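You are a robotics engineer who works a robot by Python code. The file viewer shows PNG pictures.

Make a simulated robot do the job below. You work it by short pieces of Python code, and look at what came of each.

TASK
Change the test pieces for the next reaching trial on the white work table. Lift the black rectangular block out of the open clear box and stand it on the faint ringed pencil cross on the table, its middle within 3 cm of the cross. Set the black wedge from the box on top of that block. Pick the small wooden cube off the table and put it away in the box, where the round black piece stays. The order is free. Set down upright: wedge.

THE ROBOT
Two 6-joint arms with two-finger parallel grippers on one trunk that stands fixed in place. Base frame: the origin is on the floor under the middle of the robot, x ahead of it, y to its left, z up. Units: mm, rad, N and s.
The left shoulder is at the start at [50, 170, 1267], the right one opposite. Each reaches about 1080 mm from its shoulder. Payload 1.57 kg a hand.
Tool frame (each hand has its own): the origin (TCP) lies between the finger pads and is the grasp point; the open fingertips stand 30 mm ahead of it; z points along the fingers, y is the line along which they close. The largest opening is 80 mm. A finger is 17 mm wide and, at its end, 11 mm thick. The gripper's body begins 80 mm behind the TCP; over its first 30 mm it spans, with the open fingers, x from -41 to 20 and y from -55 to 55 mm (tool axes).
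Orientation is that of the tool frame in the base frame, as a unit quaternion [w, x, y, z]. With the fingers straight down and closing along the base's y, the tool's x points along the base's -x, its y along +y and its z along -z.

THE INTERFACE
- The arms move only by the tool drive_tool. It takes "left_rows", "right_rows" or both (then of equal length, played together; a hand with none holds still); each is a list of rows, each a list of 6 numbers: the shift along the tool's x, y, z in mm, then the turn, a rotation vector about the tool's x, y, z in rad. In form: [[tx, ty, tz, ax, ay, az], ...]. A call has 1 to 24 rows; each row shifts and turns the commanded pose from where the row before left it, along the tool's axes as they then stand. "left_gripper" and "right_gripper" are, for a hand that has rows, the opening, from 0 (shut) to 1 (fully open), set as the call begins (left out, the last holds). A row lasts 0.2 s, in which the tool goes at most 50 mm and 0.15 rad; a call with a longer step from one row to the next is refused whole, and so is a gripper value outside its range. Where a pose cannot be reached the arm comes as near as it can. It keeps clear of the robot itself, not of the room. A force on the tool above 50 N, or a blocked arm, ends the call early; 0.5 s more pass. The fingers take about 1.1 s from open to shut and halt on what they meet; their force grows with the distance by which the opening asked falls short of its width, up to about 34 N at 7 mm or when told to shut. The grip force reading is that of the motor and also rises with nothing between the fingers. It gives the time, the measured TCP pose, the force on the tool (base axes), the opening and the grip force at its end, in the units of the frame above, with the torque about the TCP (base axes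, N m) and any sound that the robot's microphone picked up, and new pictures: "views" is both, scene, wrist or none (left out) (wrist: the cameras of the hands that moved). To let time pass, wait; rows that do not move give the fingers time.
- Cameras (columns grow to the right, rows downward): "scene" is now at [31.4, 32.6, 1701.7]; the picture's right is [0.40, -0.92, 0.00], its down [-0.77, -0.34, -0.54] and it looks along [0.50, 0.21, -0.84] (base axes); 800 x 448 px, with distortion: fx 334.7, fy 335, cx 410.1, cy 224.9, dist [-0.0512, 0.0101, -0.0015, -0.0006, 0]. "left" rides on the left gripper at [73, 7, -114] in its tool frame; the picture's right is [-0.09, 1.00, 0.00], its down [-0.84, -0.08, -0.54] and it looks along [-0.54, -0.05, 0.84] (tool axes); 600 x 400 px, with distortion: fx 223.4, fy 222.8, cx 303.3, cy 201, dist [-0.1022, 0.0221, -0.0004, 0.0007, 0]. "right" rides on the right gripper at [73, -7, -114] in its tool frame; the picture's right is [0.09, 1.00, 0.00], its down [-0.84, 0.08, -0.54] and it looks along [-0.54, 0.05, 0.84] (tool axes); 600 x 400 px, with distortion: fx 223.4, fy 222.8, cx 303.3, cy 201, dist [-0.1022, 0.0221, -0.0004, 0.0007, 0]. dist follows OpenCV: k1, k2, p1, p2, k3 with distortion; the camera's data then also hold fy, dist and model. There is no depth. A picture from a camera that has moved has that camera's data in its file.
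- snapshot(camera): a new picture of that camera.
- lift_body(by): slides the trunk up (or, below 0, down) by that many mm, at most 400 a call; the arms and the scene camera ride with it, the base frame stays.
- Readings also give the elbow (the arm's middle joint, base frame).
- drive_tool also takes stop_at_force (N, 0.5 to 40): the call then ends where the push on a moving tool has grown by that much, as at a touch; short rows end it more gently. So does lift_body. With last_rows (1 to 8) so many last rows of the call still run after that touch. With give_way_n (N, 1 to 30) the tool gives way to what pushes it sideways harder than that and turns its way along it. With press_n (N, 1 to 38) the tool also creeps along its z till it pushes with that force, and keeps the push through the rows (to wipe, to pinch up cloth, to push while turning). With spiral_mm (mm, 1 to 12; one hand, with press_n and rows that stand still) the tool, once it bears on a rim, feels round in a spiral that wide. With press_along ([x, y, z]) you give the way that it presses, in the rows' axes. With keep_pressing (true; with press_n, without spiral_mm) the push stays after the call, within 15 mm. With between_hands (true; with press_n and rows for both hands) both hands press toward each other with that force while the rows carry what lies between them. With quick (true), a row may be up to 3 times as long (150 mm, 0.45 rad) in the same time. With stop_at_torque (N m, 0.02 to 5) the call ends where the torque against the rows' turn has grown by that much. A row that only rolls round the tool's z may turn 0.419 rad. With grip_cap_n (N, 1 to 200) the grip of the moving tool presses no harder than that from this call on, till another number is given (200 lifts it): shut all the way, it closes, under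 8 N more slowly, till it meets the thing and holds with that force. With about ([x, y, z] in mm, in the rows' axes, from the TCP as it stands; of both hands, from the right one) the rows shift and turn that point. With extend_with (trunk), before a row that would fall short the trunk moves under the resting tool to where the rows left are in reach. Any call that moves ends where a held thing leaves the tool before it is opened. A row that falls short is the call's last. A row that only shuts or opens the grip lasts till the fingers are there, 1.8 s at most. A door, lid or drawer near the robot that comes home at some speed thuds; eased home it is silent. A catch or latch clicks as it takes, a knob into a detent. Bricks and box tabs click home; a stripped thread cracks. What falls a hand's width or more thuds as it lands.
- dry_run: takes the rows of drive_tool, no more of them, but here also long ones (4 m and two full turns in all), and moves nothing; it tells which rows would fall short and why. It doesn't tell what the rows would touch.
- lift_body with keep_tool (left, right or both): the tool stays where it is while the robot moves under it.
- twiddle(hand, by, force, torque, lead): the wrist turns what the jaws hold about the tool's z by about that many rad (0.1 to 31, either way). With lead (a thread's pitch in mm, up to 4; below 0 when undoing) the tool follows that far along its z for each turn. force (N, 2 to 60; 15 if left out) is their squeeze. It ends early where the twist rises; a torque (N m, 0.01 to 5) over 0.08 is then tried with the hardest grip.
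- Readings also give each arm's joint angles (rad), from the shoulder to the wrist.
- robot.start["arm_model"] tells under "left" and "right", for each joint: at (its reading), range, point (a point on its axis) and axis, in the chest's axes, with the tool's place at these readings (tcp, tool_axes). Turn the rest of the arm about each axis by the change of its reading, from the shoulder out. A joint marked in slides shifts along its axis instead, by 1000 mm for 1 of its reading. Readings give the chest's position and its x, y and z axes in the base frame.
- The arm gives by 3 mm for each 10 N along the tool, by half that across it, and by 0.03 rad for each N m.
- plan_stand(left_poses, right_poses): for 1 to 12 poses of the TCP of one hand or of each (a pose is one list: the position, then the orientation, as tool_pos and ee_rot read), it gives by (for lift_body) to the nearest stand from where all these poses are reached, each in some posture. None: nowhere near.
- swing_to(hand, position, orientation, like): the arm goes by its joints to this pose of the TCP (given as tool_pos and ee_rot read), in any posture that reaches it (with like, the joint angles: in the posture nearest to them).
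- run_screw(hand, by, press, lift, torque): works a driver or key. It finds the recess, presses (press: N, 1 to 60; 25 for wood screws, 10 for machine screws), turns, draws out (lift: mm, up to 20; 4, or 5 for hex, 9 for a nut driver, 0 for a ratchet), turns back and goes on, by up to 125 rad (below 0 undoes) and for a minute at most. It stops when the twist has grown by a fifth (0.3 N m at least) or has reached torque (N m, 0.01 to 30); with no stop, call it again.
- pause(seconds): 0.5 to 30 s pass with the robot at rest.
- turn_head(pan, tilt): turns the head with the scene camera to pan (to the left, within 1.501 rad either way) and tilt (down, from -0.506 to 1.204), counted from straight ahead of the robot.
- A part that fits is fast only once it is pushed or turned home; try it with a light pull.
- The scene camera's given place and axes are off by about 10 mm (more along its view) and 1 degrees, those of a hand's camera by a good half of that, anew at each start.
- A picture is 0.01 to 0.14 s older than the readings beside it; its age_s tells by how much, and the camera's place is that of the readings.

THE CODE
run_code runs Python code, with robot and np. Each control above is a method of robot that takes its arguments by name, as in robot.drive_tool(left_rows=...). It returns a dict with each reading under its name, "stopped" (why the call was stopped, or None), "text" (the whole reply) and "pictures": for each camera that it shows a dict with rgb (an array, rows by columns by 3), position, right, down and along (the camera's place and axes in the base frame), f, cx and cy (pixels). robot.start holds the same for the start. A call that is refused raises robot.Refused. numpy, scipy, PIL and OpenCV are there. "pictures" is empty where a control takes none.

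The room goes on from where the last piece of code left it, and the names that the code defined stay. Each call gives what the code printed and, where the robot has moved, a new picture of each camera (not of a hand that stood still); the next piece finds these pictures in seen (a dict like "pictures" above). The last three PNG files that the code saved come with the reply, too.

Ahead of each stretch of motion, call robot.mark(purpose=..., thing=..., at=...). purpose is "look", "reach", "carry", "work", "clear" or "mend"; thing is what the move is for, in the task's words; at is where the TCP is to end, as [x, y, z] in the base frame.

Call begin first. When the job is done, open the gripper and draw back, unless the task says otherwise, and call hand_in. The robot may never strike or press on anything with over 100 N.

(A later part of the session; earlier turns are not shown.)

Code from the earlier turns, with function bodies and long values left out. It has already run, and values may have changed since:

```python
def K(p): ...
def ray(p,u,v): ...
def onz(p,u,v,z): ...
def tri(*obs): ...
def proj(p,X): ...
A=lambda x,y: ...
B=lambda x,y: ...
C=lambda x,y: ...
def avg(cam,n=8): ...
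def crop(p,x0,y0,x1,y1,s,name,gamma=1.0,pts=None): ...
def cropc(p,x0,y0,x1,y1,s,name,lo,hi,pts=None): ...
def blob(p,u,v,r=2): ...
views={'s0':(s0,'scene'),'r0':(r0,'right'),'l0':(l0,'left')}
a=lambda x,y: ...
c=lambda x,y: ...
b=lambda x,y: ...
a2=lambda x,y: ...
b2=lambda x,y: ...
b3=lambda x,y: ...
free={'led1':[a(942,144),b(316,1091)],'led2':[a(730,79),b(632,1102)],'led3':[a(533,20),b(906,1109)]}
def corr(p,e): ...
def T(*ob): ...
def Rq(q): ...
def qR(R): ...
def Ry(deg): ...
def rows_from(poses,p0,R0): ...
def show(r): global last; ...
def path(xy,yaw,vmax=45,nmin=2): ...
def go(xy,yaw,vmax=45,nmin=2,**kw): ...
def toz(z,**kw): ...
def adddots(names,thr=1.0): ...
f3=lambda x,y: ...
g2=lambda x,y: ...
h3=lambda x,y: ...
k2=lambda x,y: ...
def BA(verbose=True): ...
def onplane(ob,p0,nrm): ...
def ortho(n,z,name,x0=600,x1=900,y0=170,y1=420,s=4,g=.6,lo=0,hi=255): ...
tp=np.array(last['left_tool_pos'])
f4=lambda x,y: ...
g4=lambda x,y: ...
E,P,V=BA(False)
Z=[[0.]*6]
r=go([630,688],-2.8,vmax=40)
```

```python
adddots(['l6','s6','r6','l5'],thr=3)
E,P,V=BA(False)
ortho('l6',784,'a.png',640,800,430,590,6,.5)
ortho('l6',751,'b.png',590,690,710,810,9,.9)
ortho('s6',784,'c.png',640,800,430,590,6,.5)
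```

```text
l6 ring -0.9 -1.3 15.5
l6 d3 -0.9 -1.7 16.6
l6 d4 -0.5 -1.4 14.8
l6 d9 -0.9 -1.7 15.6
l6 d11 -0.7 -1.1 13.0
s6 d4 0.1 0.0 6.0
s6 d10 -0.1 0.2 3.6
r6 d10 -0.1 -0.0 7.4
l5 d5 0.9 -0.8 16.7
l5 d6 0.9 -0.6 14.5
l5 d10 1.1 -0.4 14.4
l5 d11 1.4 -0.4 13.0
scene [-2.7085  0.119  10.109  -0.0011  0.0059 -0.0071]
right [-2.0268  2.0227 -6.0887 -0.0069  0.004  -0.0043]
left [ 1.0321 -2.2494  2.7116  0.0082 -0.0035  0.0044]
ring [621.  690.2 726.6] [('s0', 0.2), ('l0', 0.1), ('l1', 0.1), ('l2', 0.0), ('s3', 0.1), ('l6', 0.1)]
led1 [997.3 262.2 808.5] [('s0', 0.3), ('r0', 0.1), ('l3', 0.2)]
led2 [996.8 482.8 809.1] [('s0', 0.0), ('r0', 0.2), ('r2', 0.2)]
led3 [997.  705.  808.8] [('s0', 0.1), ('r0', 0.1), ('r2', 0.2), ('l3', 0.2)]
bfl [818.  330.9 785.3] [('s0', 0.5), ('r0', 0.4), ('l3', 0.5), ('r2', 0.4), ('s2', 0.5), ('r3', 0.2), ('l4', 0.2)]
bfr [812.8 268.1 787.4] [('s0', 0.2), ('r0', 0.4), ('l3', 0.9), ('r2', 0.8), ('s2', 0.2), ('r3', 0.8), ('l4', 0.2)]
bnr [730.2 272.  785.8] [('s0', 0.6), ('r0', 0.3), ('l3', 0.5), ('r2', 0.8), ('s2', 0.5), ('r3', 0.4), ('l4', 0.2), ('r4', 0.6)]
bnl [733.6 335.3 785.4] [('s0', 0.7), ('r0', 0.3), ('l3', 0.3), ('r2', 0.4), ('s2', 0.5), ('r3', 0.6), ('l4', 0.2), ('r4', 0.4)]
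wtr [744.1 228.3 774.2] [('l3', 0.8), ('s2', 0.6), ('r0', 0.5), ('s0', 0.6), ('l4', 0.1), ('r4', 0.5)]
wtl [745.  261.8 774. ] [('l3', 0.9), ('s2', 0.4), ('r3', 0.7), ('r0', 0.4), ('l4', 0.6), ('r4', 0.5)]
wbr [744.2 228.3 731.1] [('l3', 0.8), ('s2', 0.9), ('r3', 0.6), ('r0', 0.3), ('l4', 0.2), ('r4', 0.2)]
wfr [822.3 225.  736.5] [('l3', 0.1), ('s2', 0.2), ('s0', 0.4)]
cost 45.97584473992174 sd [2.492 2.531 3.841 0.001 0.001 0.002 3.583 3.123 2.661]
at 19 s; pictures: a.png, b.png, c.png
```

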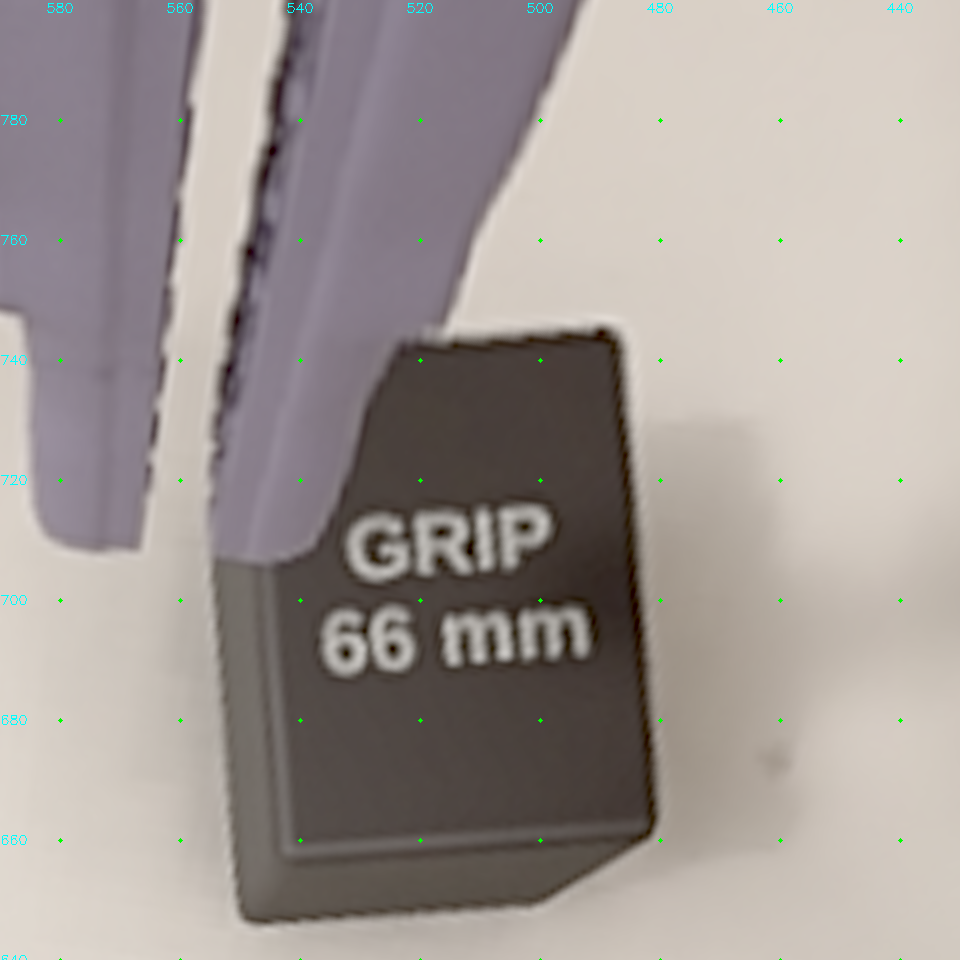

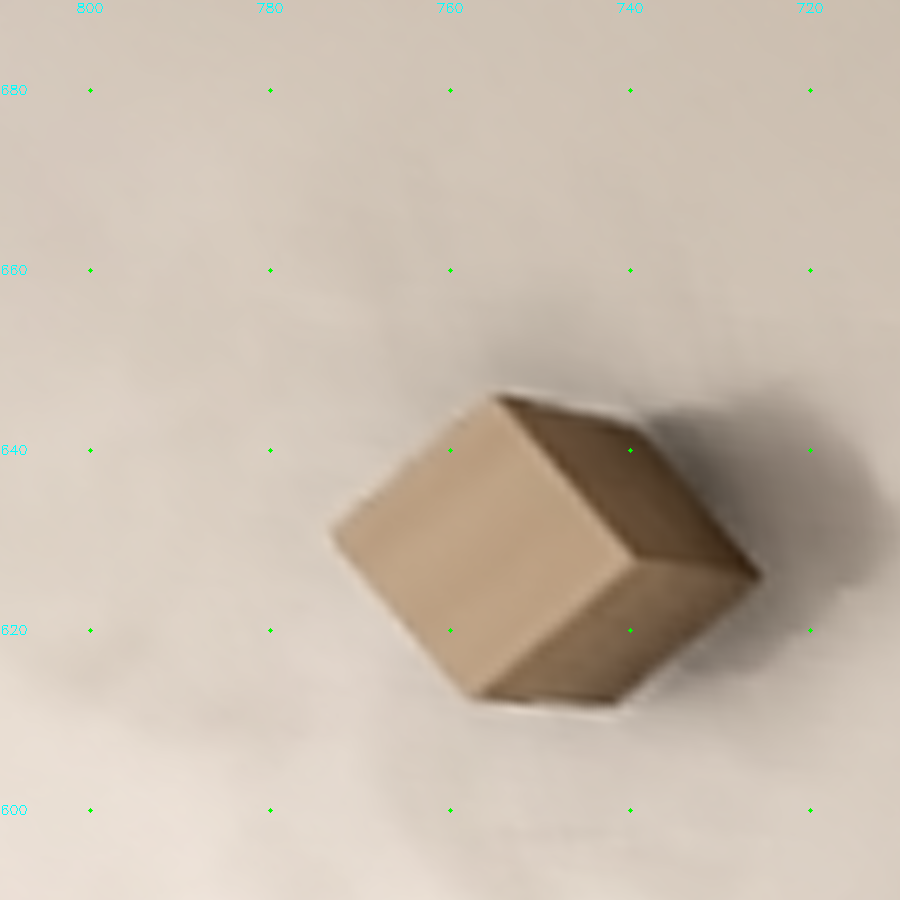

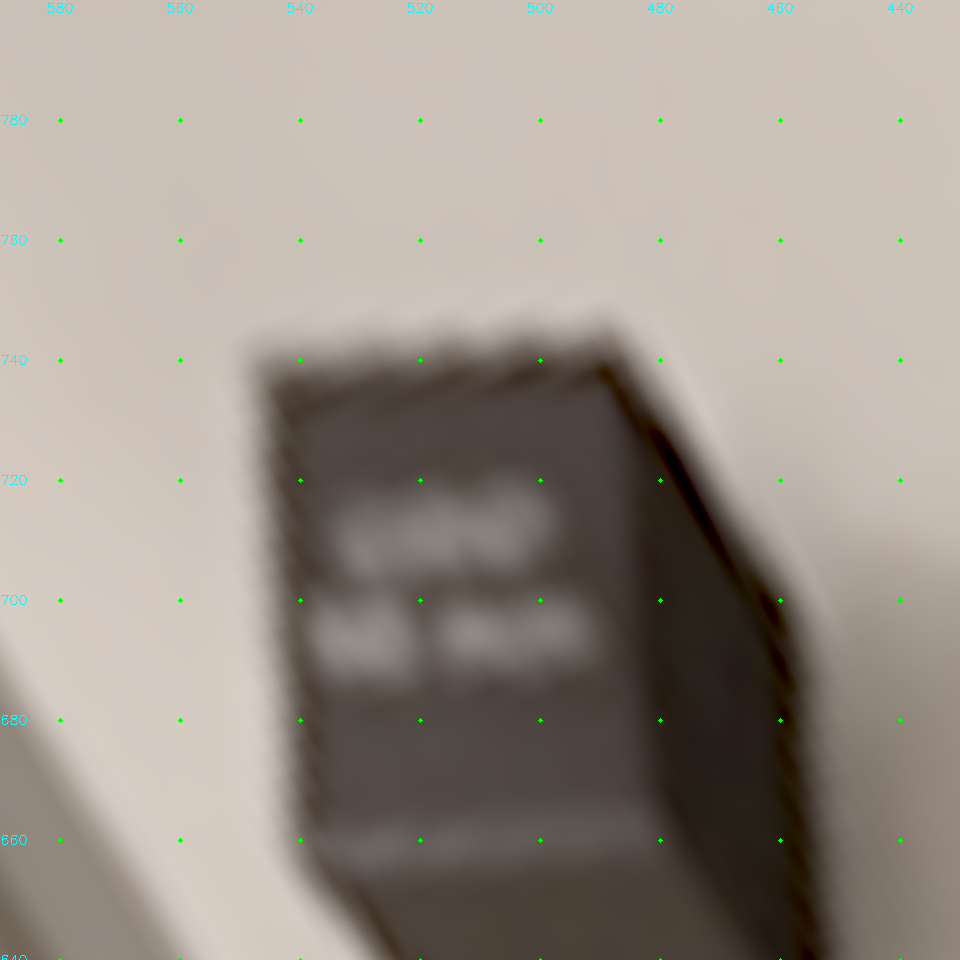

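```python
robot.mark(purpose='mend',thing='black rectangular block',at=[701,515.5,766])
r=go([701,515.5],4.2,nmin=6,left_gripper=1)
toz(822)
views['l7']=(avg('left',4),'left');V['l7']=corr(views['l7'][0],E['left'])
ortho('l7',784,'a.png',640,800,430,590,6,.5)
```

```text
{'stopped': None, 'left_tool_pos': [702.6, 515.8, 890.2], 'left_ee_rot': [-0.001, -0.036, 0.999, 0.001], 'left_ft_force': [0.3, -1.1, -0.2], 'left_ft_torque': [0.02, 0.0, -0.01], 'left_grip_width': 79.5, 'left_grip_force': 0.0}
{'stopped': None, 'left_tool_pos': [702.3, 517.2, 820.9], 'left_ee_rot': [-0.001, -0.036, 0.999, 0.0], 'left_ft_force': [-0.6, 0.0, -0.5], 'left_ft_torque': [0.02, 0.05, 0.01], 'left_grip_width': 79.5, 'left_grip_force': 0.0}
at 21 s; pictures: scene, right, left, a.png
```

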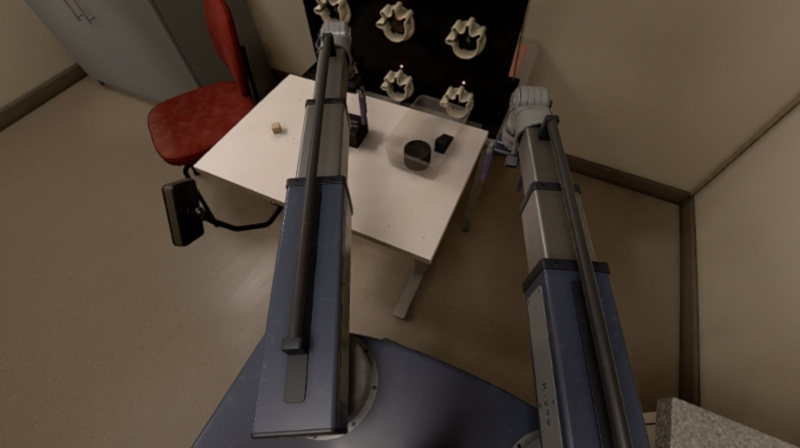

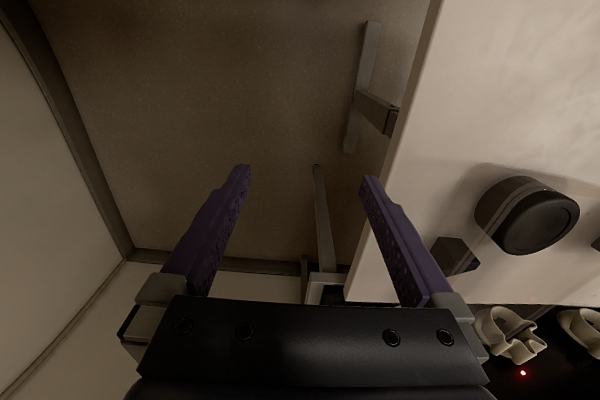

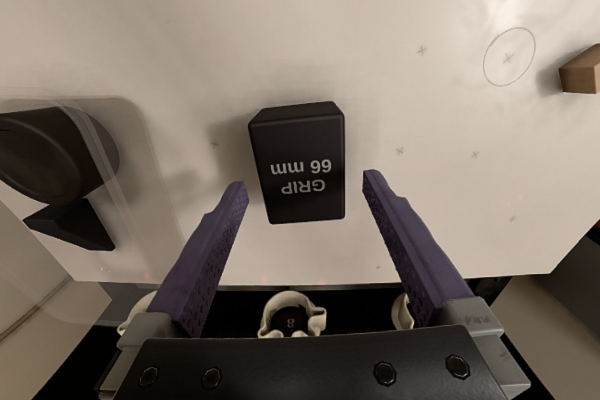

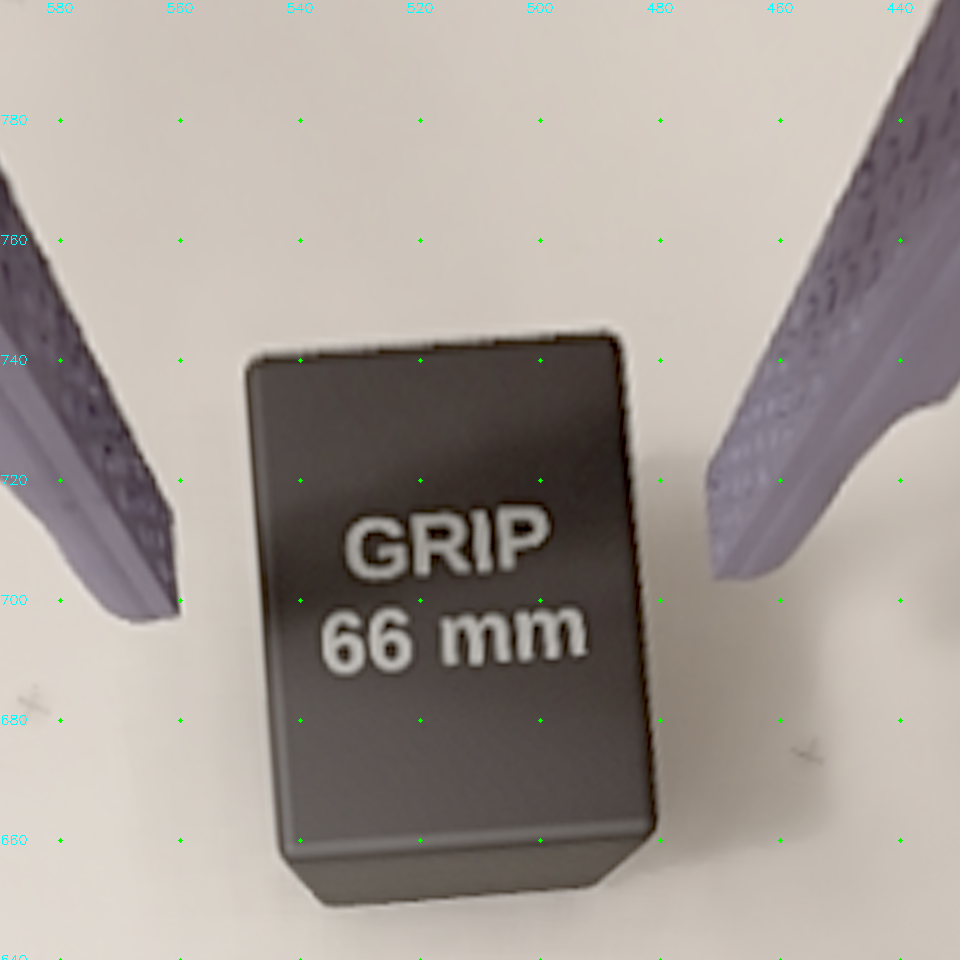

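```python
r=toz(766,stop_at_force=4)
assert r['stopped'] is None
r=robot.drive_tool(left_rows=Z,left_gripper=0);show(r);zg=r['left_tool_pos'][2]
assert r['left_grip_width']>58
robot.mark(purpose='carry',thing='black rectangular block',at=[621,688,766])
r=toz(zg+22);assert r['stopped'] is None
r=go([621,687.5],4.2,vmax=25)
assert r['stopped'] is None and np.hypot(r['left_tool_pos'][0]-621,r['left_tool_pos'][1]-688)<5
r=toz(zg-2,stop_at_force=3)
```

```text
{'stopped': None, 'left_tool_pos': [702.2, 516.1, 768.1], 'left_ee_rot': [-0.001, -0.036, 0.999, 0.001], 'left_ft_force': [0.5, 0.7, -0.6], 'left_ft_torque': [0.0, 0.0, -0.01], 'left_grip_width': 79.5, 'left_grip_force': 0.0}
{'stopped': None, 'left_tool_pos': [701.2, 517.9, 767.0], 'left_ee_rot': [-0.001, -0.036, 0.999, 0.0], 'left_ft_force': [0.5, 0.1, -0.1], 'left_ft_torque': [0.06, -0.11, 0.02], 'left_grip_width': 65.9, 'left_grip_force': 33.6}
{'stopped': None, 'left_tool_pos': [701.5, 516.9, 789.7], 'left_ee_rot': [-0.002, -0.036, 0.999, 0.0], 'left_ft_force': [0.2, 0.8, -1.7], 'left_ft_torque': [-0.01, -0.01, 0.01], 'left_grip_width': 65.9, 'left_grip_force': 34.3}
{'stopped': None, 'left_tool_pos': [621.1, 686.4, 790.7], 'left_ee_rot': [0.001, -0.036, 0.999, 0.003], 'left_ft_force': [0.4, 0.1, -2.0], 'left_ft_torque': [-0.01, 0.03, 0.01], 'left_grip_width': 65.9, 'left_grip_force': 33.8}
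{'stopped': 'the force on the tool changed by as much as was asked; the commanded pose is now the measured one', 'left_tool_pos': [621.1, 686.4, 769.1], 'left_ee_rot': [0.001, -0.036, 0.999, 0.003], 'left_ft_force': [0.5, 0.6, -1.9], 'left_ft_torque': [0.0, 0.03, 0.01], 'left_grip_width': 65.9, 'left_grip_force': 33.7}
at 32 s; pictures: scene, right, left
```

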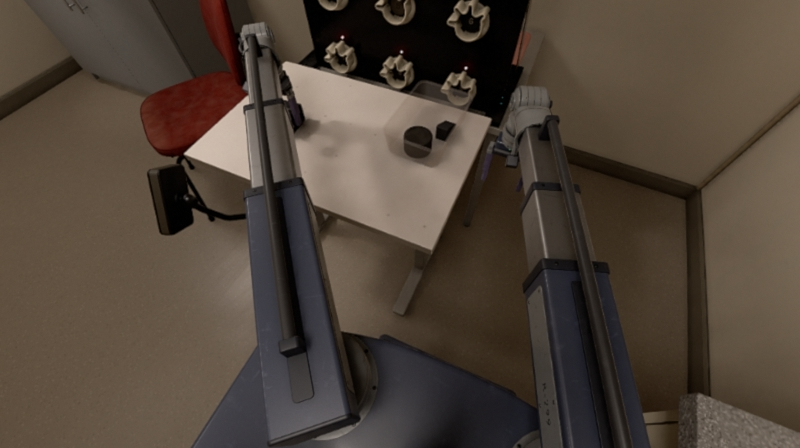

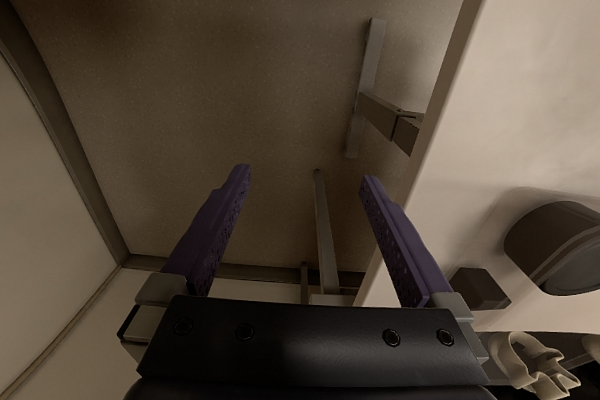

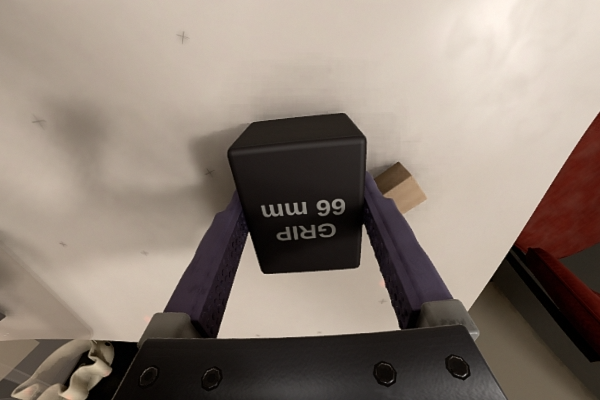

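```python
r=toz(767.5)
robot.mark(purpose='clear',thing='black rectangular block',at=[621,686,824])
r=robot.drive_tool(left_rows=Z,left_gripper=0.93);show(r)
toz(824)
views['l8']=(avg('left',4),'left');V['l8']=corr(views['l8'][0],E['left'])
robot.mark(purpose='reach',thing='small wooden cube',at=[629.5,756.5,758])
go([629.5,756.5],40.8,left_gripper=0.5)
views['l9']=(avg('left',4),'left');V['l9']=corr(views['l9'][0],E['left'])
ortho('l8',784,'a.png',550,700,630,790,6,.5)
ortho('l9',751,'b.png',580,690,700,810,8,.8)
```

```text
{'stopped': None, 'left_tool_pos': [621.4, 685.2, 766.7], 'left_ee_rot': [-0.002, -0.036, 0.999, 0.0], 'left_ft_force': [0.3, 0.5, 8.7], 'left_ft_torque': [-0.26, 0.06, 0.01], 'left_grip_width': 65.9, 'left_grip_force': 34.0}
{'stopped': None, 'left_tool_pos': [621.7, 685.9, 766.5], 'left_ee_rot': [0.0, -0.036, 0.999, 0.004], 'left_ft_force': [0.1, 0.8, 0.3], 'left_ft_torque': [-0.02, -0.04, 0.02], 'left_grip_width': 74.7, 'left_grip_force': 0.0}
{'stopped': None, 'left_tool_pos': [622.0, 687.0, 824.5], 'left_ee_rot': [0.0, -0.036, 0.999, 0.004], 'left_ft_force': [0.9, 0.2, -0.4], 'left_ft_torque': [0.01, -0.01, 0.02], 'left_grip_width': 74.7, 'left_grip_force': 0.1}
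{'stopped': None, 'left_tool_pos': [629.2, 757.2, 824.4], 'left_ee_rot': [0.001, -0.349, 0.937, -0.001], 'left_ft_force': [-0.8, 0.7, 1.0], 'left_ft_torque': [0.01, -0.03, 0.03], 'left_grip_width': 39.8, 'left_grip_force': 0.1}
at 38 s; pictures: scene, right, left, a.png, b.png
```

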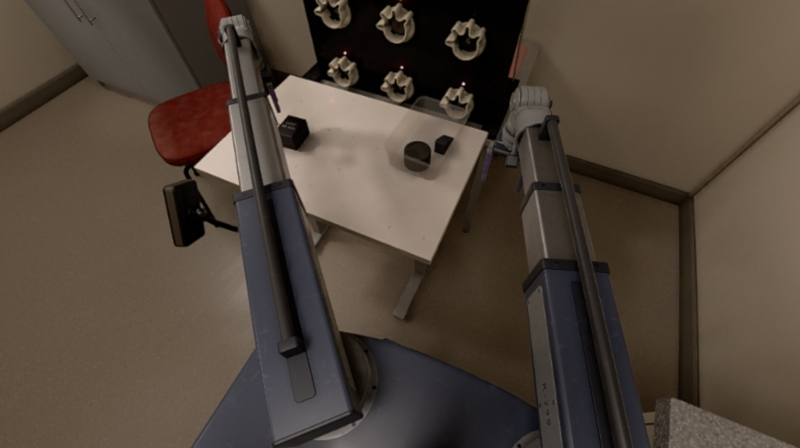

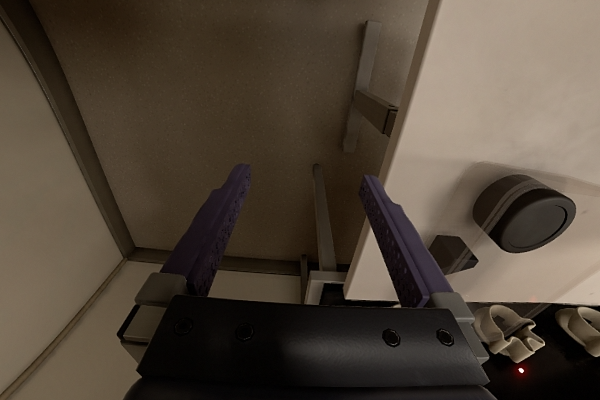

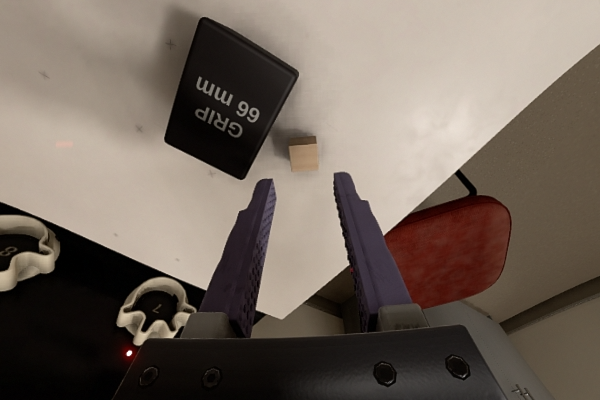

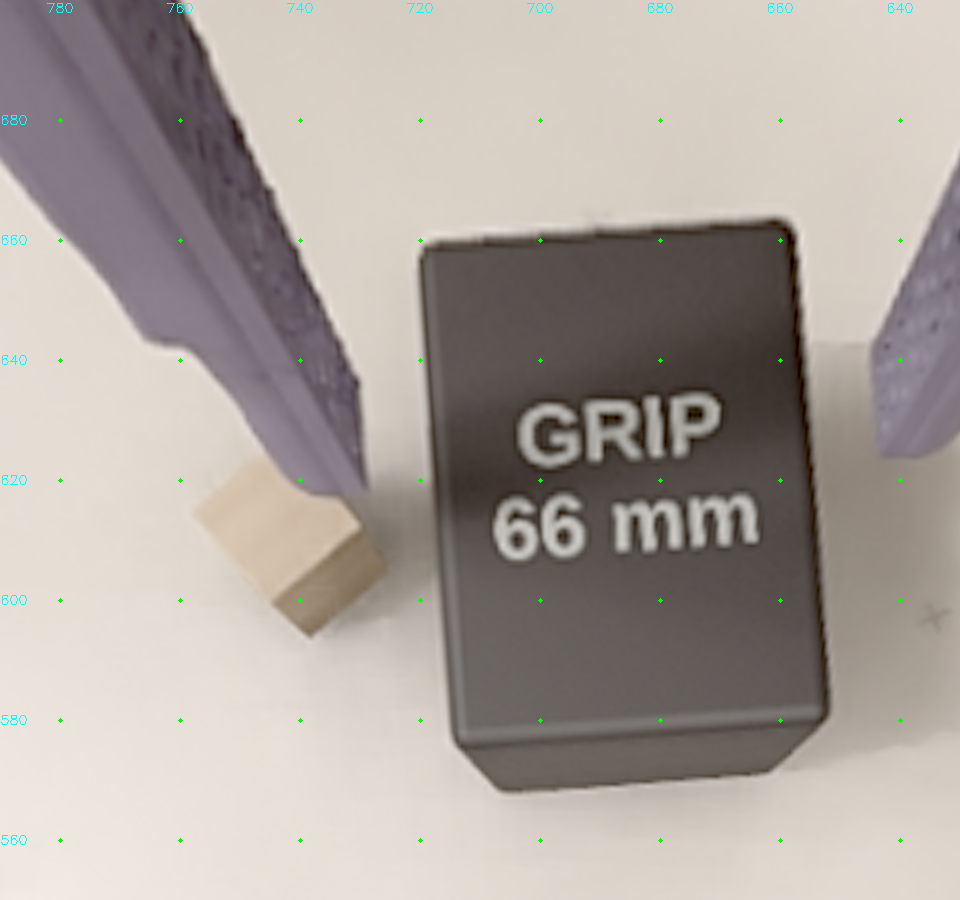

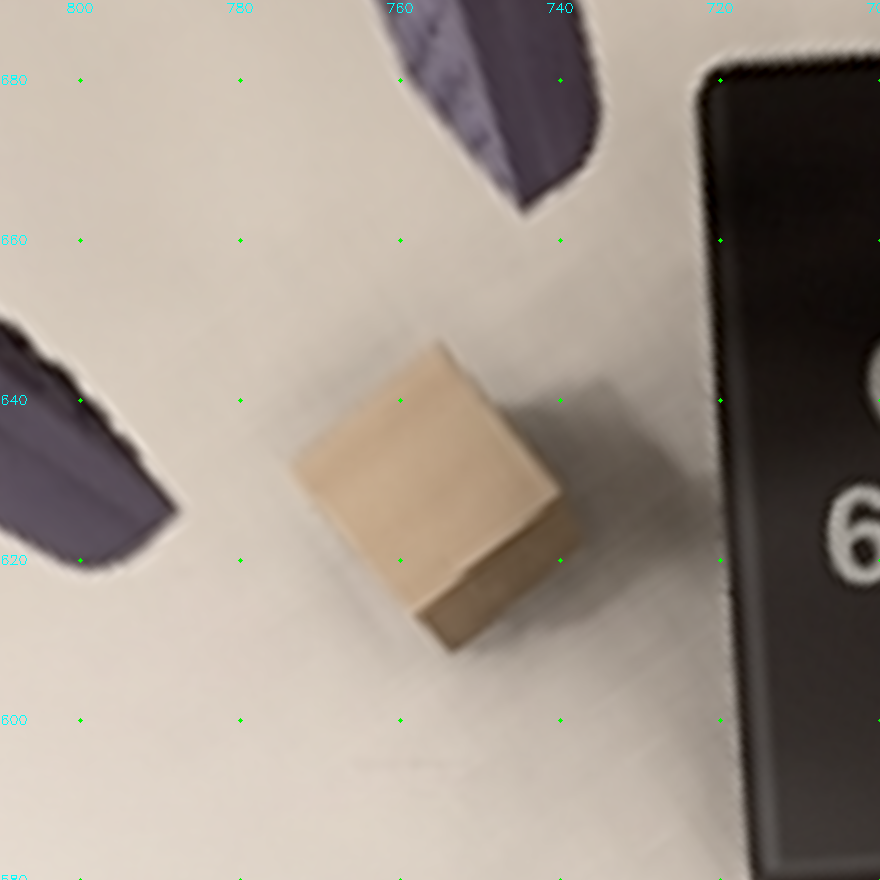

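```python
robot.mark(purpose='reach',thing='small wooden cube',at=[629.5,757,756])
r=toz(756,stop_at_force=3)
assert r['left_tool_pos'][2]<762
r=robot.drive_tool(left_rows=Z,left_gripper=0);show(r);zc=r['left_tool_pos'][2]
assert 18<r['left_grip_width']<28
robot.mark(purpose='carry',thing='small wooden cube',at=[790,315,zc+2])
r=toz(855)
pc=avg('left',3);crop(pc,230,120,380,270,6,'a.png',.8)
```

```text
{'stopped': None, 'left_tool_pos': [630.2, 756.7, 757.2], 'left_ee_rot': [0.001, -0.346, 0.938, -0.001], 'left_ft_force': [-0.3, -0.3, 0.8], 'left_ft_torque': [-0.02, -0.01, 0.01], 'left_grip_width': 39.8, 'left_grip_force': 0.0}
{'stopped': None, 'left_tool_pos': [630.5, 757.0, 757.3], 'left_ee_rot': [0.0, -0.346, 0.938, -0.002], 'left_ft_force': [-0.3, 0.3, 0.2], 'left_ft_torque': [0.02, 0.02, -0.01], 'left_grip_width': 24.2, 'left_grip_force': 34.5}
{'stopped': None, 'left_tool_pos': [630.0, 757.0, 852.9], 'left_ee_rot': [0.0, -0.346, 0.938, -0.002], 'left_ft_force': [-1.4, 0.7, -0.9], 'left_ft_torque': [-0.01, -0.02, 0.0], 'left_grip_width': 24.2, 'left_grip_force': 33.7}
at 46 s; pictures: scene, right, left, a.png
```

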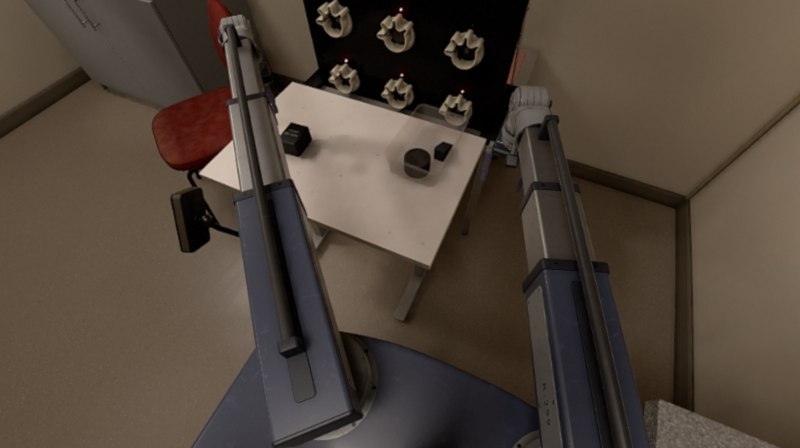

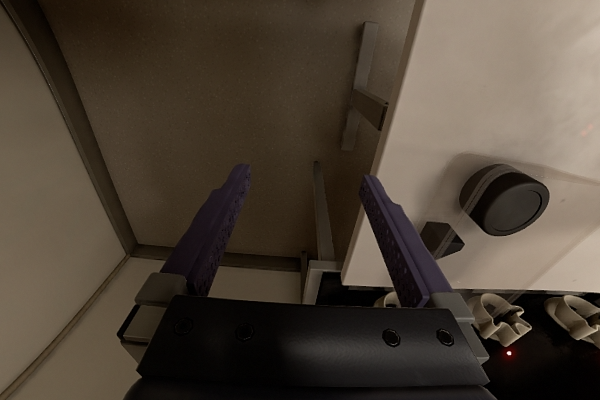

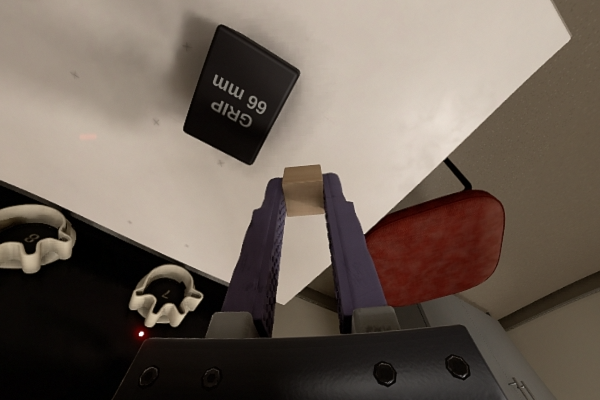

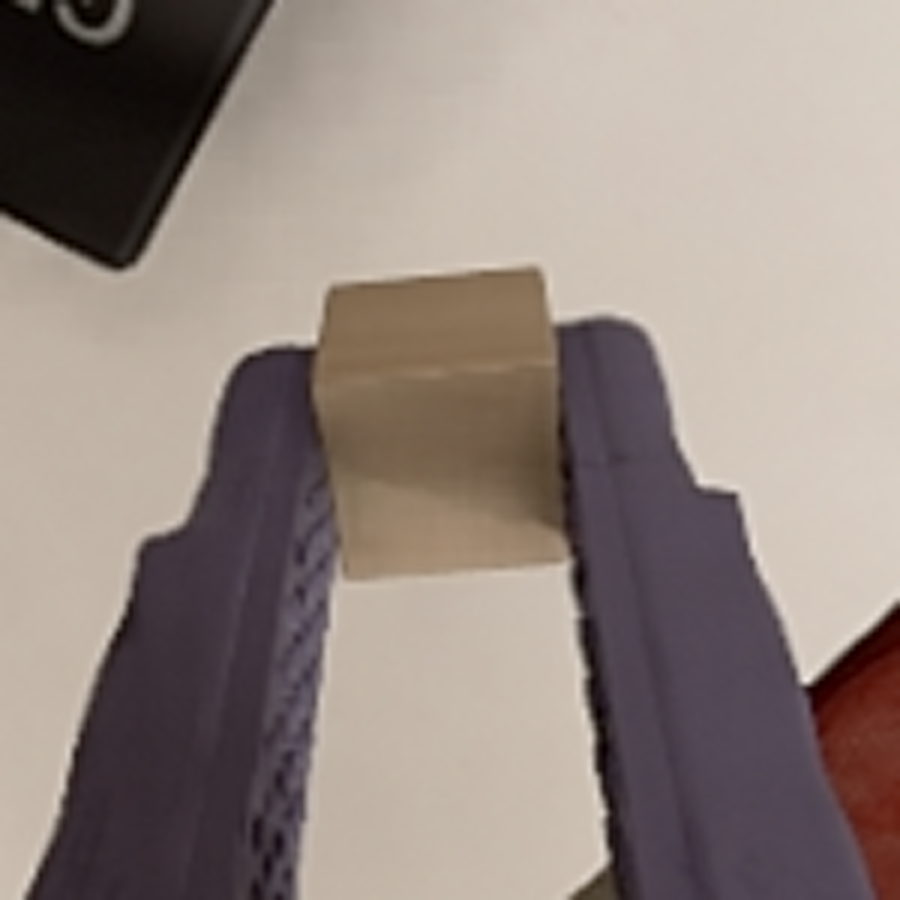

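```python
r=go([785,315],-2.5,vmax=27)
assert r['stopped'] is None and np.hypot(r['left_tool_pos'][0]-785,r['left_tool_pos'][1]-315)<5, r['text']
views['l10']=(avg('left'),'left')
r=toz(775);assert r['stopped'] is None
r=toz(zc,stop_at_force=3)
views['l11']=(avg('left'),'left');views['r11']=(avg('right'),'right')
cropc(views['l10'][0],120,0,330,260,4,'a.png',0,190)
cropc(views['l11'][0],0,0,330,330,3,'b.png',0,190)
```

```text
{'stopped': None, 'left_tool_pos': [790.0, 315.8, 855.0], 'left_ee_rot': [-0.002, 0.021, 1.0, 0.001], 'left_ft_force': [0.0, -0.6, 0.4], 'left_ft_torque': [-0.01, 0.02, 0.03], 'left_grip_width': 24.2, 'left_grip_force': 33.7}
Traceback (most recent call last):
  File "code22", line 3, in <module>
    assert r['stopped'] is None and np.hypot(r['left_tool_pos'][0]-785,r['left_tool_pos'][1]-315)<5, r['text']
           ^^^^^^^^^^^^^^^^^^^^^^^^^^^^^^^^^^^^^^^^^^^^^^^^^^^^^^^^^^^^^^^^^^^^^^^^^^^^^^^^^^^^^^^^
AssertionError: clock: 50.2
left_tool_pos: [790.0, 315.8, 855.0]
left_ee_rot: [-0.002, 0.021, 1.0, 0.001]
left_ft_force: [0.0, -0.6, 0.4]
left_ft_torque: [-0.01, 0.02, 0.03]
left_grip_width: 24.2
left_grip_force: 33.7
left_joint angles: [0.192, 0.0, 0.18, 0.173, -0.003, -1.574, -0.232]
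left_elbow: [694.9, 294.1, 1076.2]
right_tool_pos: [643.7, 40.7, 855.3]
right_ee_rot: [0.0, 0.0, 1.0, -0.001]
right_ft_force: [-0.3, 0.0, -0.7]
right_ft_torque: [0.01, 0.02, -0.06]
right_grip_width: 79.8
right_grip_force: 0.0
right_joint angles: [-0.34, 0.0, 0.113, 0.115, -0.002, -1.571, 0.34]
right_elbow: [549.1, 5.8, 1079.2]
left joints allow a turn about the tool's z of: [2.618, -3.142]
trunk travel left (down, up): [-581.0, 389.0]
chest position: [0.7, 0.4, 1075.2]
chest axes: [[1.0, 0.0, -0.0007], [0.0, 1.0, -0.0005], [0.0007, 0.0005, 1.0]]
head pan, tilt: [0.41, 1.0]
at 50 s; pictures: scene, left
```

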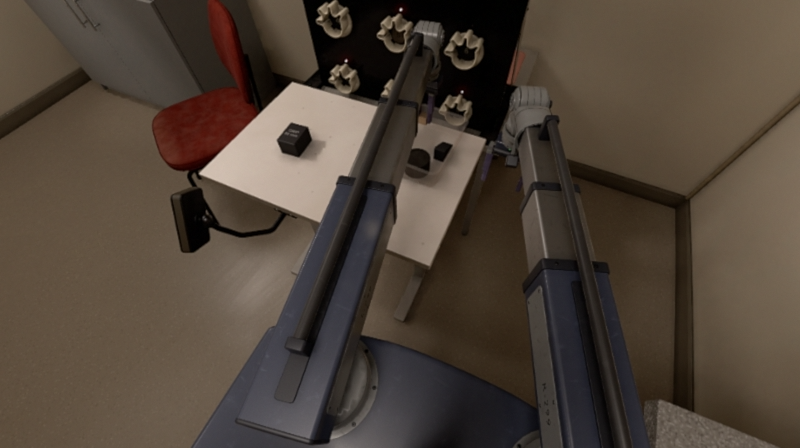

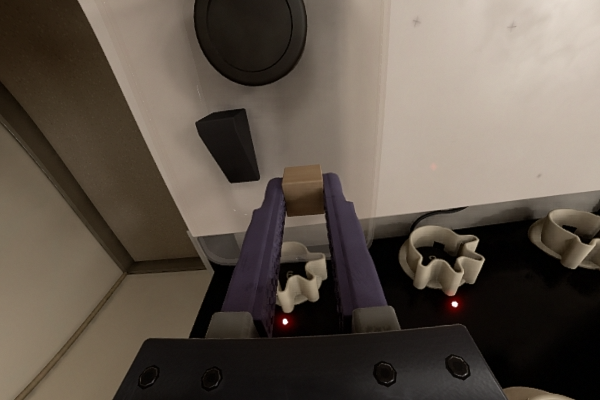

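```python
views['l10']=(avg('left'),'left')
robot.mark(purpose='carry',thing='small wooden cube',at=[790,316,zc+2])
r=toz(773);assert r['stopped'] is None
r=toz(zc,stop_at_force=3)
views['l11']=(avg('left'),'left');views['r11']=(avg('right'),'right')
cropc(views['l10'][0],120,0,330,280,4,'a.png',0,170)
cropc(views['l11'][0],0,0,330,350,3,'b.png',0,170)
```

```text
{'stopped': None, 'left_tool_pos': [787.7, 315.8, 770.6], 'left_ee_rot': [-0.002, 0.02, 1.0, 0.001], 'left_ft_force': [-0.2, 0.9, -1.0], 'left_ft_torque': [-0.01, -0.01, -0.03], 'left_grip_width': 24.2, 'left_grip_force': 34.5}
{'stopped': 'the force on the tool changed by as much as was asked; the commanded pose is now the measured one', 'left_tool_pos': [788.2, 315.7, 759.8], 'left_ee_rot': [-0.001, 0.02, 1.0, 0.001], 'left_ft_force': [0.8, 1.0, 5.1], 'left_ft_torque': [-0.06, -0.04, -0.02], 'left_grip_width': 24.2, 'left_grip_force': 33.7}
at 53 s; pictures: scene, right, left, a.png, b.png
```

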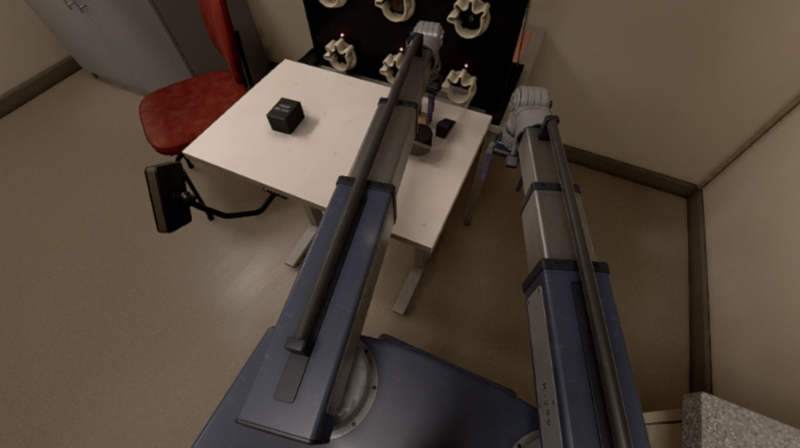

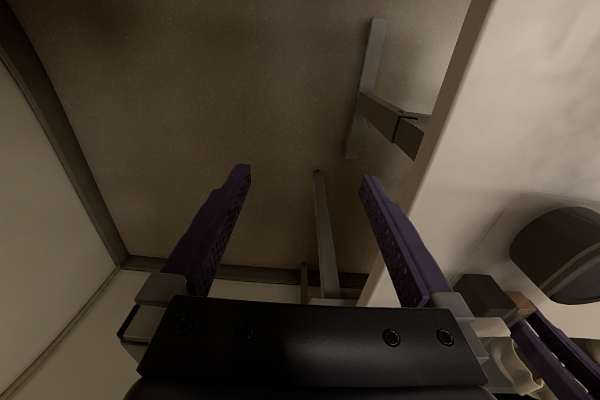

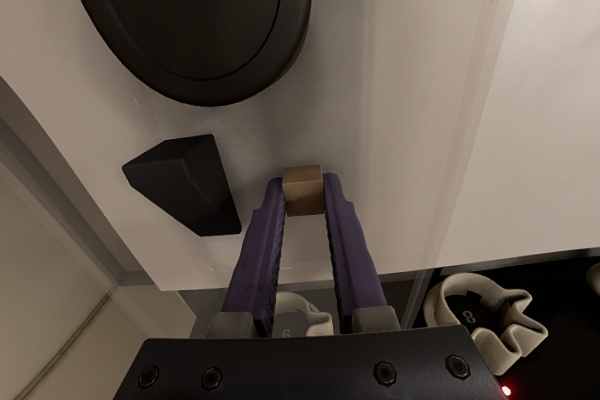

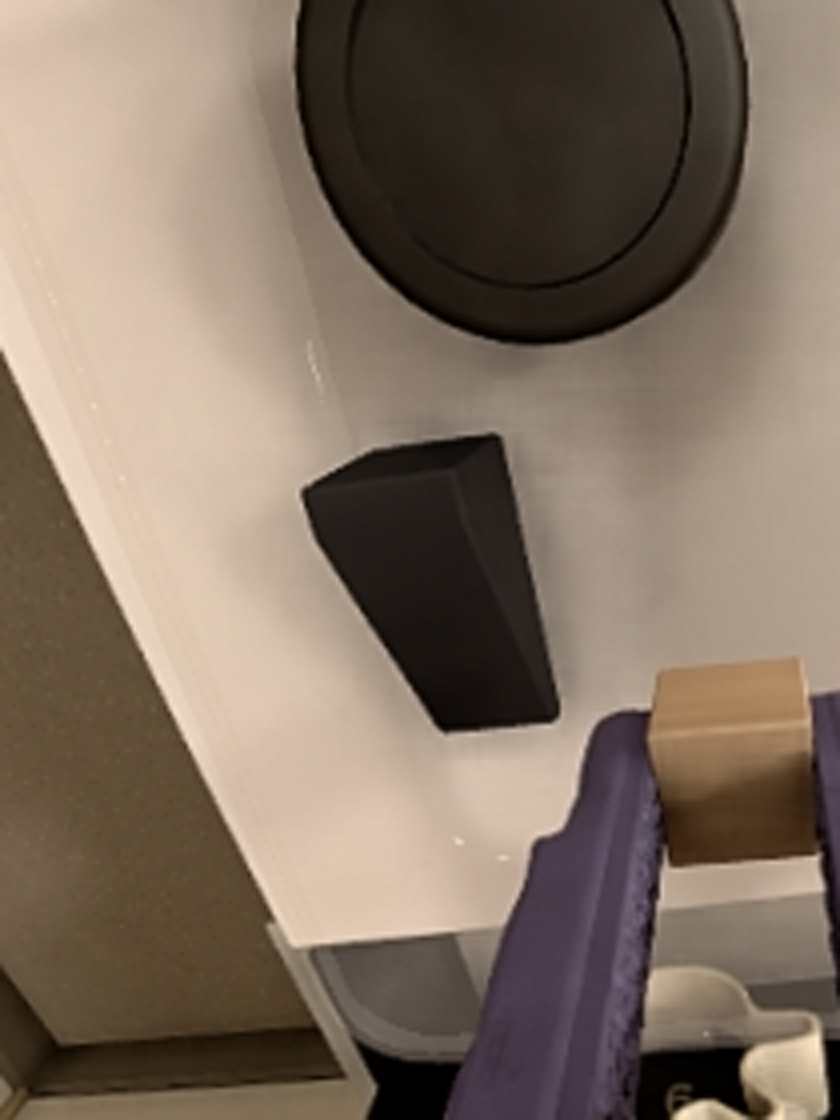

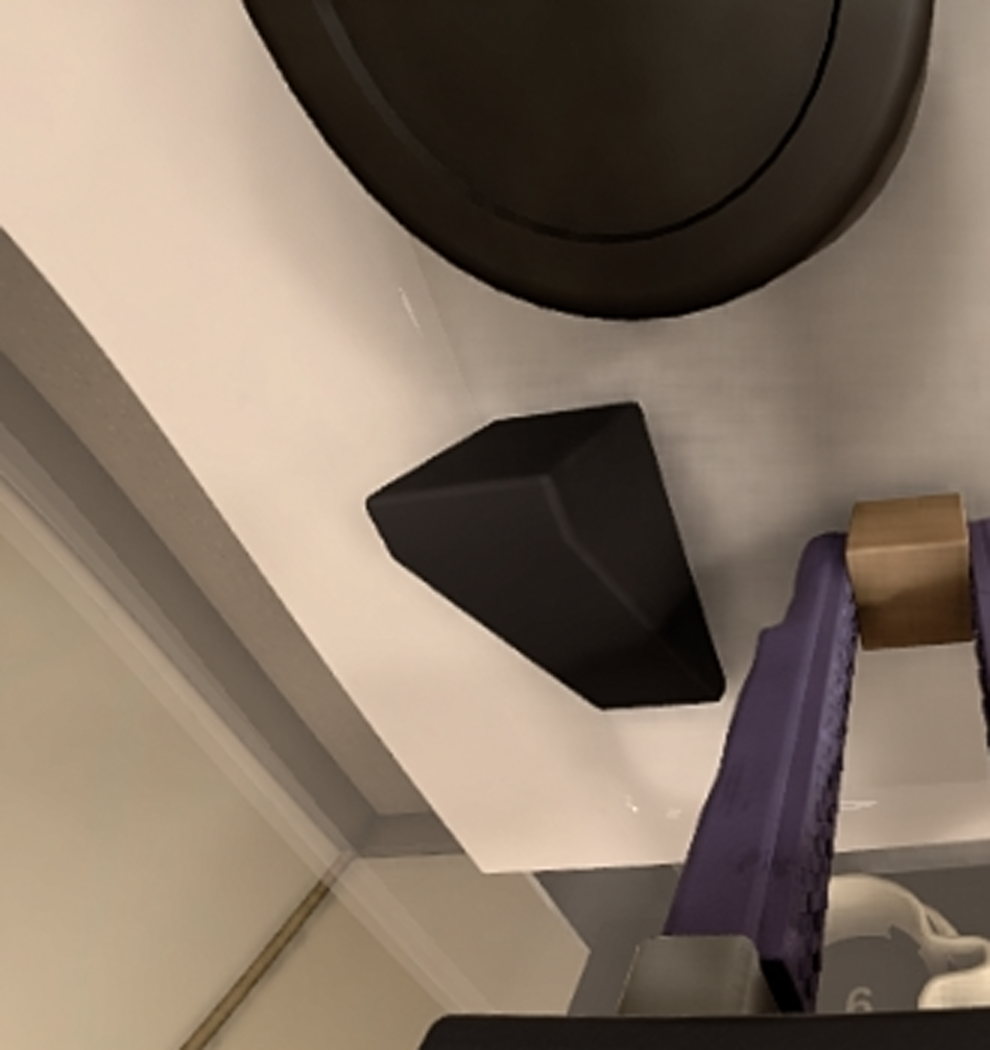

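```python
f10=lambda x,y:('l10',120+x/4-.5,y/4-.5)
f11=lambda x,y:('l11',x/3-.5,y/3-.5)
free['wtr']+=[f10(301,489),f11(364,500)];free['wtl']+=[f10(455,469),f11(549,478)];free['wbr']+=[f10(374,449),f11(495,421)];free['wfr']+=[f10(444,732),f11(601,710)]
free['wfl']=[f10(557,723),f11(721,702),k2(632,497)];free['wbl']=[f10(499,433),f11(639,401),g4(285,403)]
adddots(['l7','l8','l9','l10'],thr=5)
E,P,V=BA(False)
ortho('l10',730,'a.png',640,880,170,350,5,1,30,170)
ortho('l10',803,'b.png',640,880,170,350,5,1,30,170)
ortho('l11',803,'c.png',640,880,170,350,5,1,30,170)
```

```text
l7 d3 -0.2 0.1 15.5
l7 d9 -0.5 -0.0 13.9
l7 d10 -0.2 -0.1 15.4
l8 d5 0.5 -0.9 17.3
l8 d6 0.6 -1.0 14.0
l8 d9 0.2 -1.3 14.5
l8 d10 0.2 -0.9 12.9
l8 d11 0.2 -0.9 14.3
l9 d6 2.0 1.7 13.9
l9 d10 0.6 0.4 16.1
l9 d11 0.2 0.2 15.4
l10 d10 -0.6 0.1 15.0
scene [-3.7183 -0.4512 10.0122 -0.0014  0.0059 -0.0077]
right [-1.1657  2.3    -5.4115 -0.0066  0.0044 -0.0049]
left [ 2.3005 -2.3092  2.8836  0.0086 -0.0031  0.0039]
ring [621.  691.8 725.9] [('s0', 0.2), ('l0', 0.1), ('l1', 0.1), ('l2', 0.1), ('s3', 0.1), ('l6', 0.1)]
led1 [997.9 263.7 807.9] [('s0', 0.3), ('r0', 0.2), ('l3', 0.2)]
led2 [997.3 484.5 808.4] [('s0', 0.0), ('r0', 0.3), ('r2', 0.2)]
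led3 [997.3 706.8 808.1] [('s0', 0.1), ('r0', 0.1), ('r2', 0.2), ('l3', 0.2)]
bfl [818.6 332.4 784.6] [('s0', 0.5), ('r0', 0.4), ('l3', 0.4), ('r2', 0.4), ('s2', 0.5), ('r3', 0.2), ('l4', 0.2)]
bfr [813.3 269.5 786.8] [('s0', 0.3), ('r0', 0.4), ('l3', 0.9), ('r2', 0.8), ('s2', 0.2), ('r3', 0.8), ('l4', 0.2)]
bnr [730.6 273.2 785.2] [('s0', 0.5), ('r0', 0.3), ('l3', 0.5), ('r2', 0.8), ('s2', 0.5), ('r3', 0.4), ('l4', 0.2), ('r4', 0.6)]
bnl [734.  336.7 784.6] [('s0', 0.7), ('r0', 0.3), ('l3', 0.2), ('r2', 0.4), ('s2', 0.5), ('r3', 0.6), ('l4', 0.3), ('r4', 0.4)]
wtr [744.4 229.4 773.6] [('l3', 0.7), ('s2', 0.6), ('r0', 0.5), ('s0', 0.7), ('l4', 0.3), ('r4', 0.6), ('l10', 0.4), ('l11', 0.2)]
wtl [745.8 263.4 772.9] [('l3', 0.5), ('s2', 0.4), ('r3', 0.8), ('r0', 0.5), ('l4', 1.4), ('r4', 0.3), ('l10', 0.3), ('l11', 0.6)]
wbr [744.3 229.6 730.5] [('l3', 0.6), ('s2', 1.0), ('r3', 0.7), ('r0', 0.4), ('l4', 0.5), ('r4', 0.1), ('l10', 0.5), ('l11', 0.4)]
wfr [822.9 226.5 736.5] [('l3', 0.2), ('s2', 0.1), ('s0', 0.5), ('l10', 0.2), ('l11', 0.1)]
wfl [826.1 259.5 734. ] [('l10', 0.1), ('l11', 0.1), ('s2', 0.3)]
wbl [745.5 263.1 729.5] [('l10', 0.3), ('l11', 0.2), ('r4', 0.2)]
cost 51.97017257498959 sd [1.451 2.01  3.068 0.001 0.001 0.001 3.382 1.633 1.531]
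at 53 s; pictures: a.png, b.png, c.png
```

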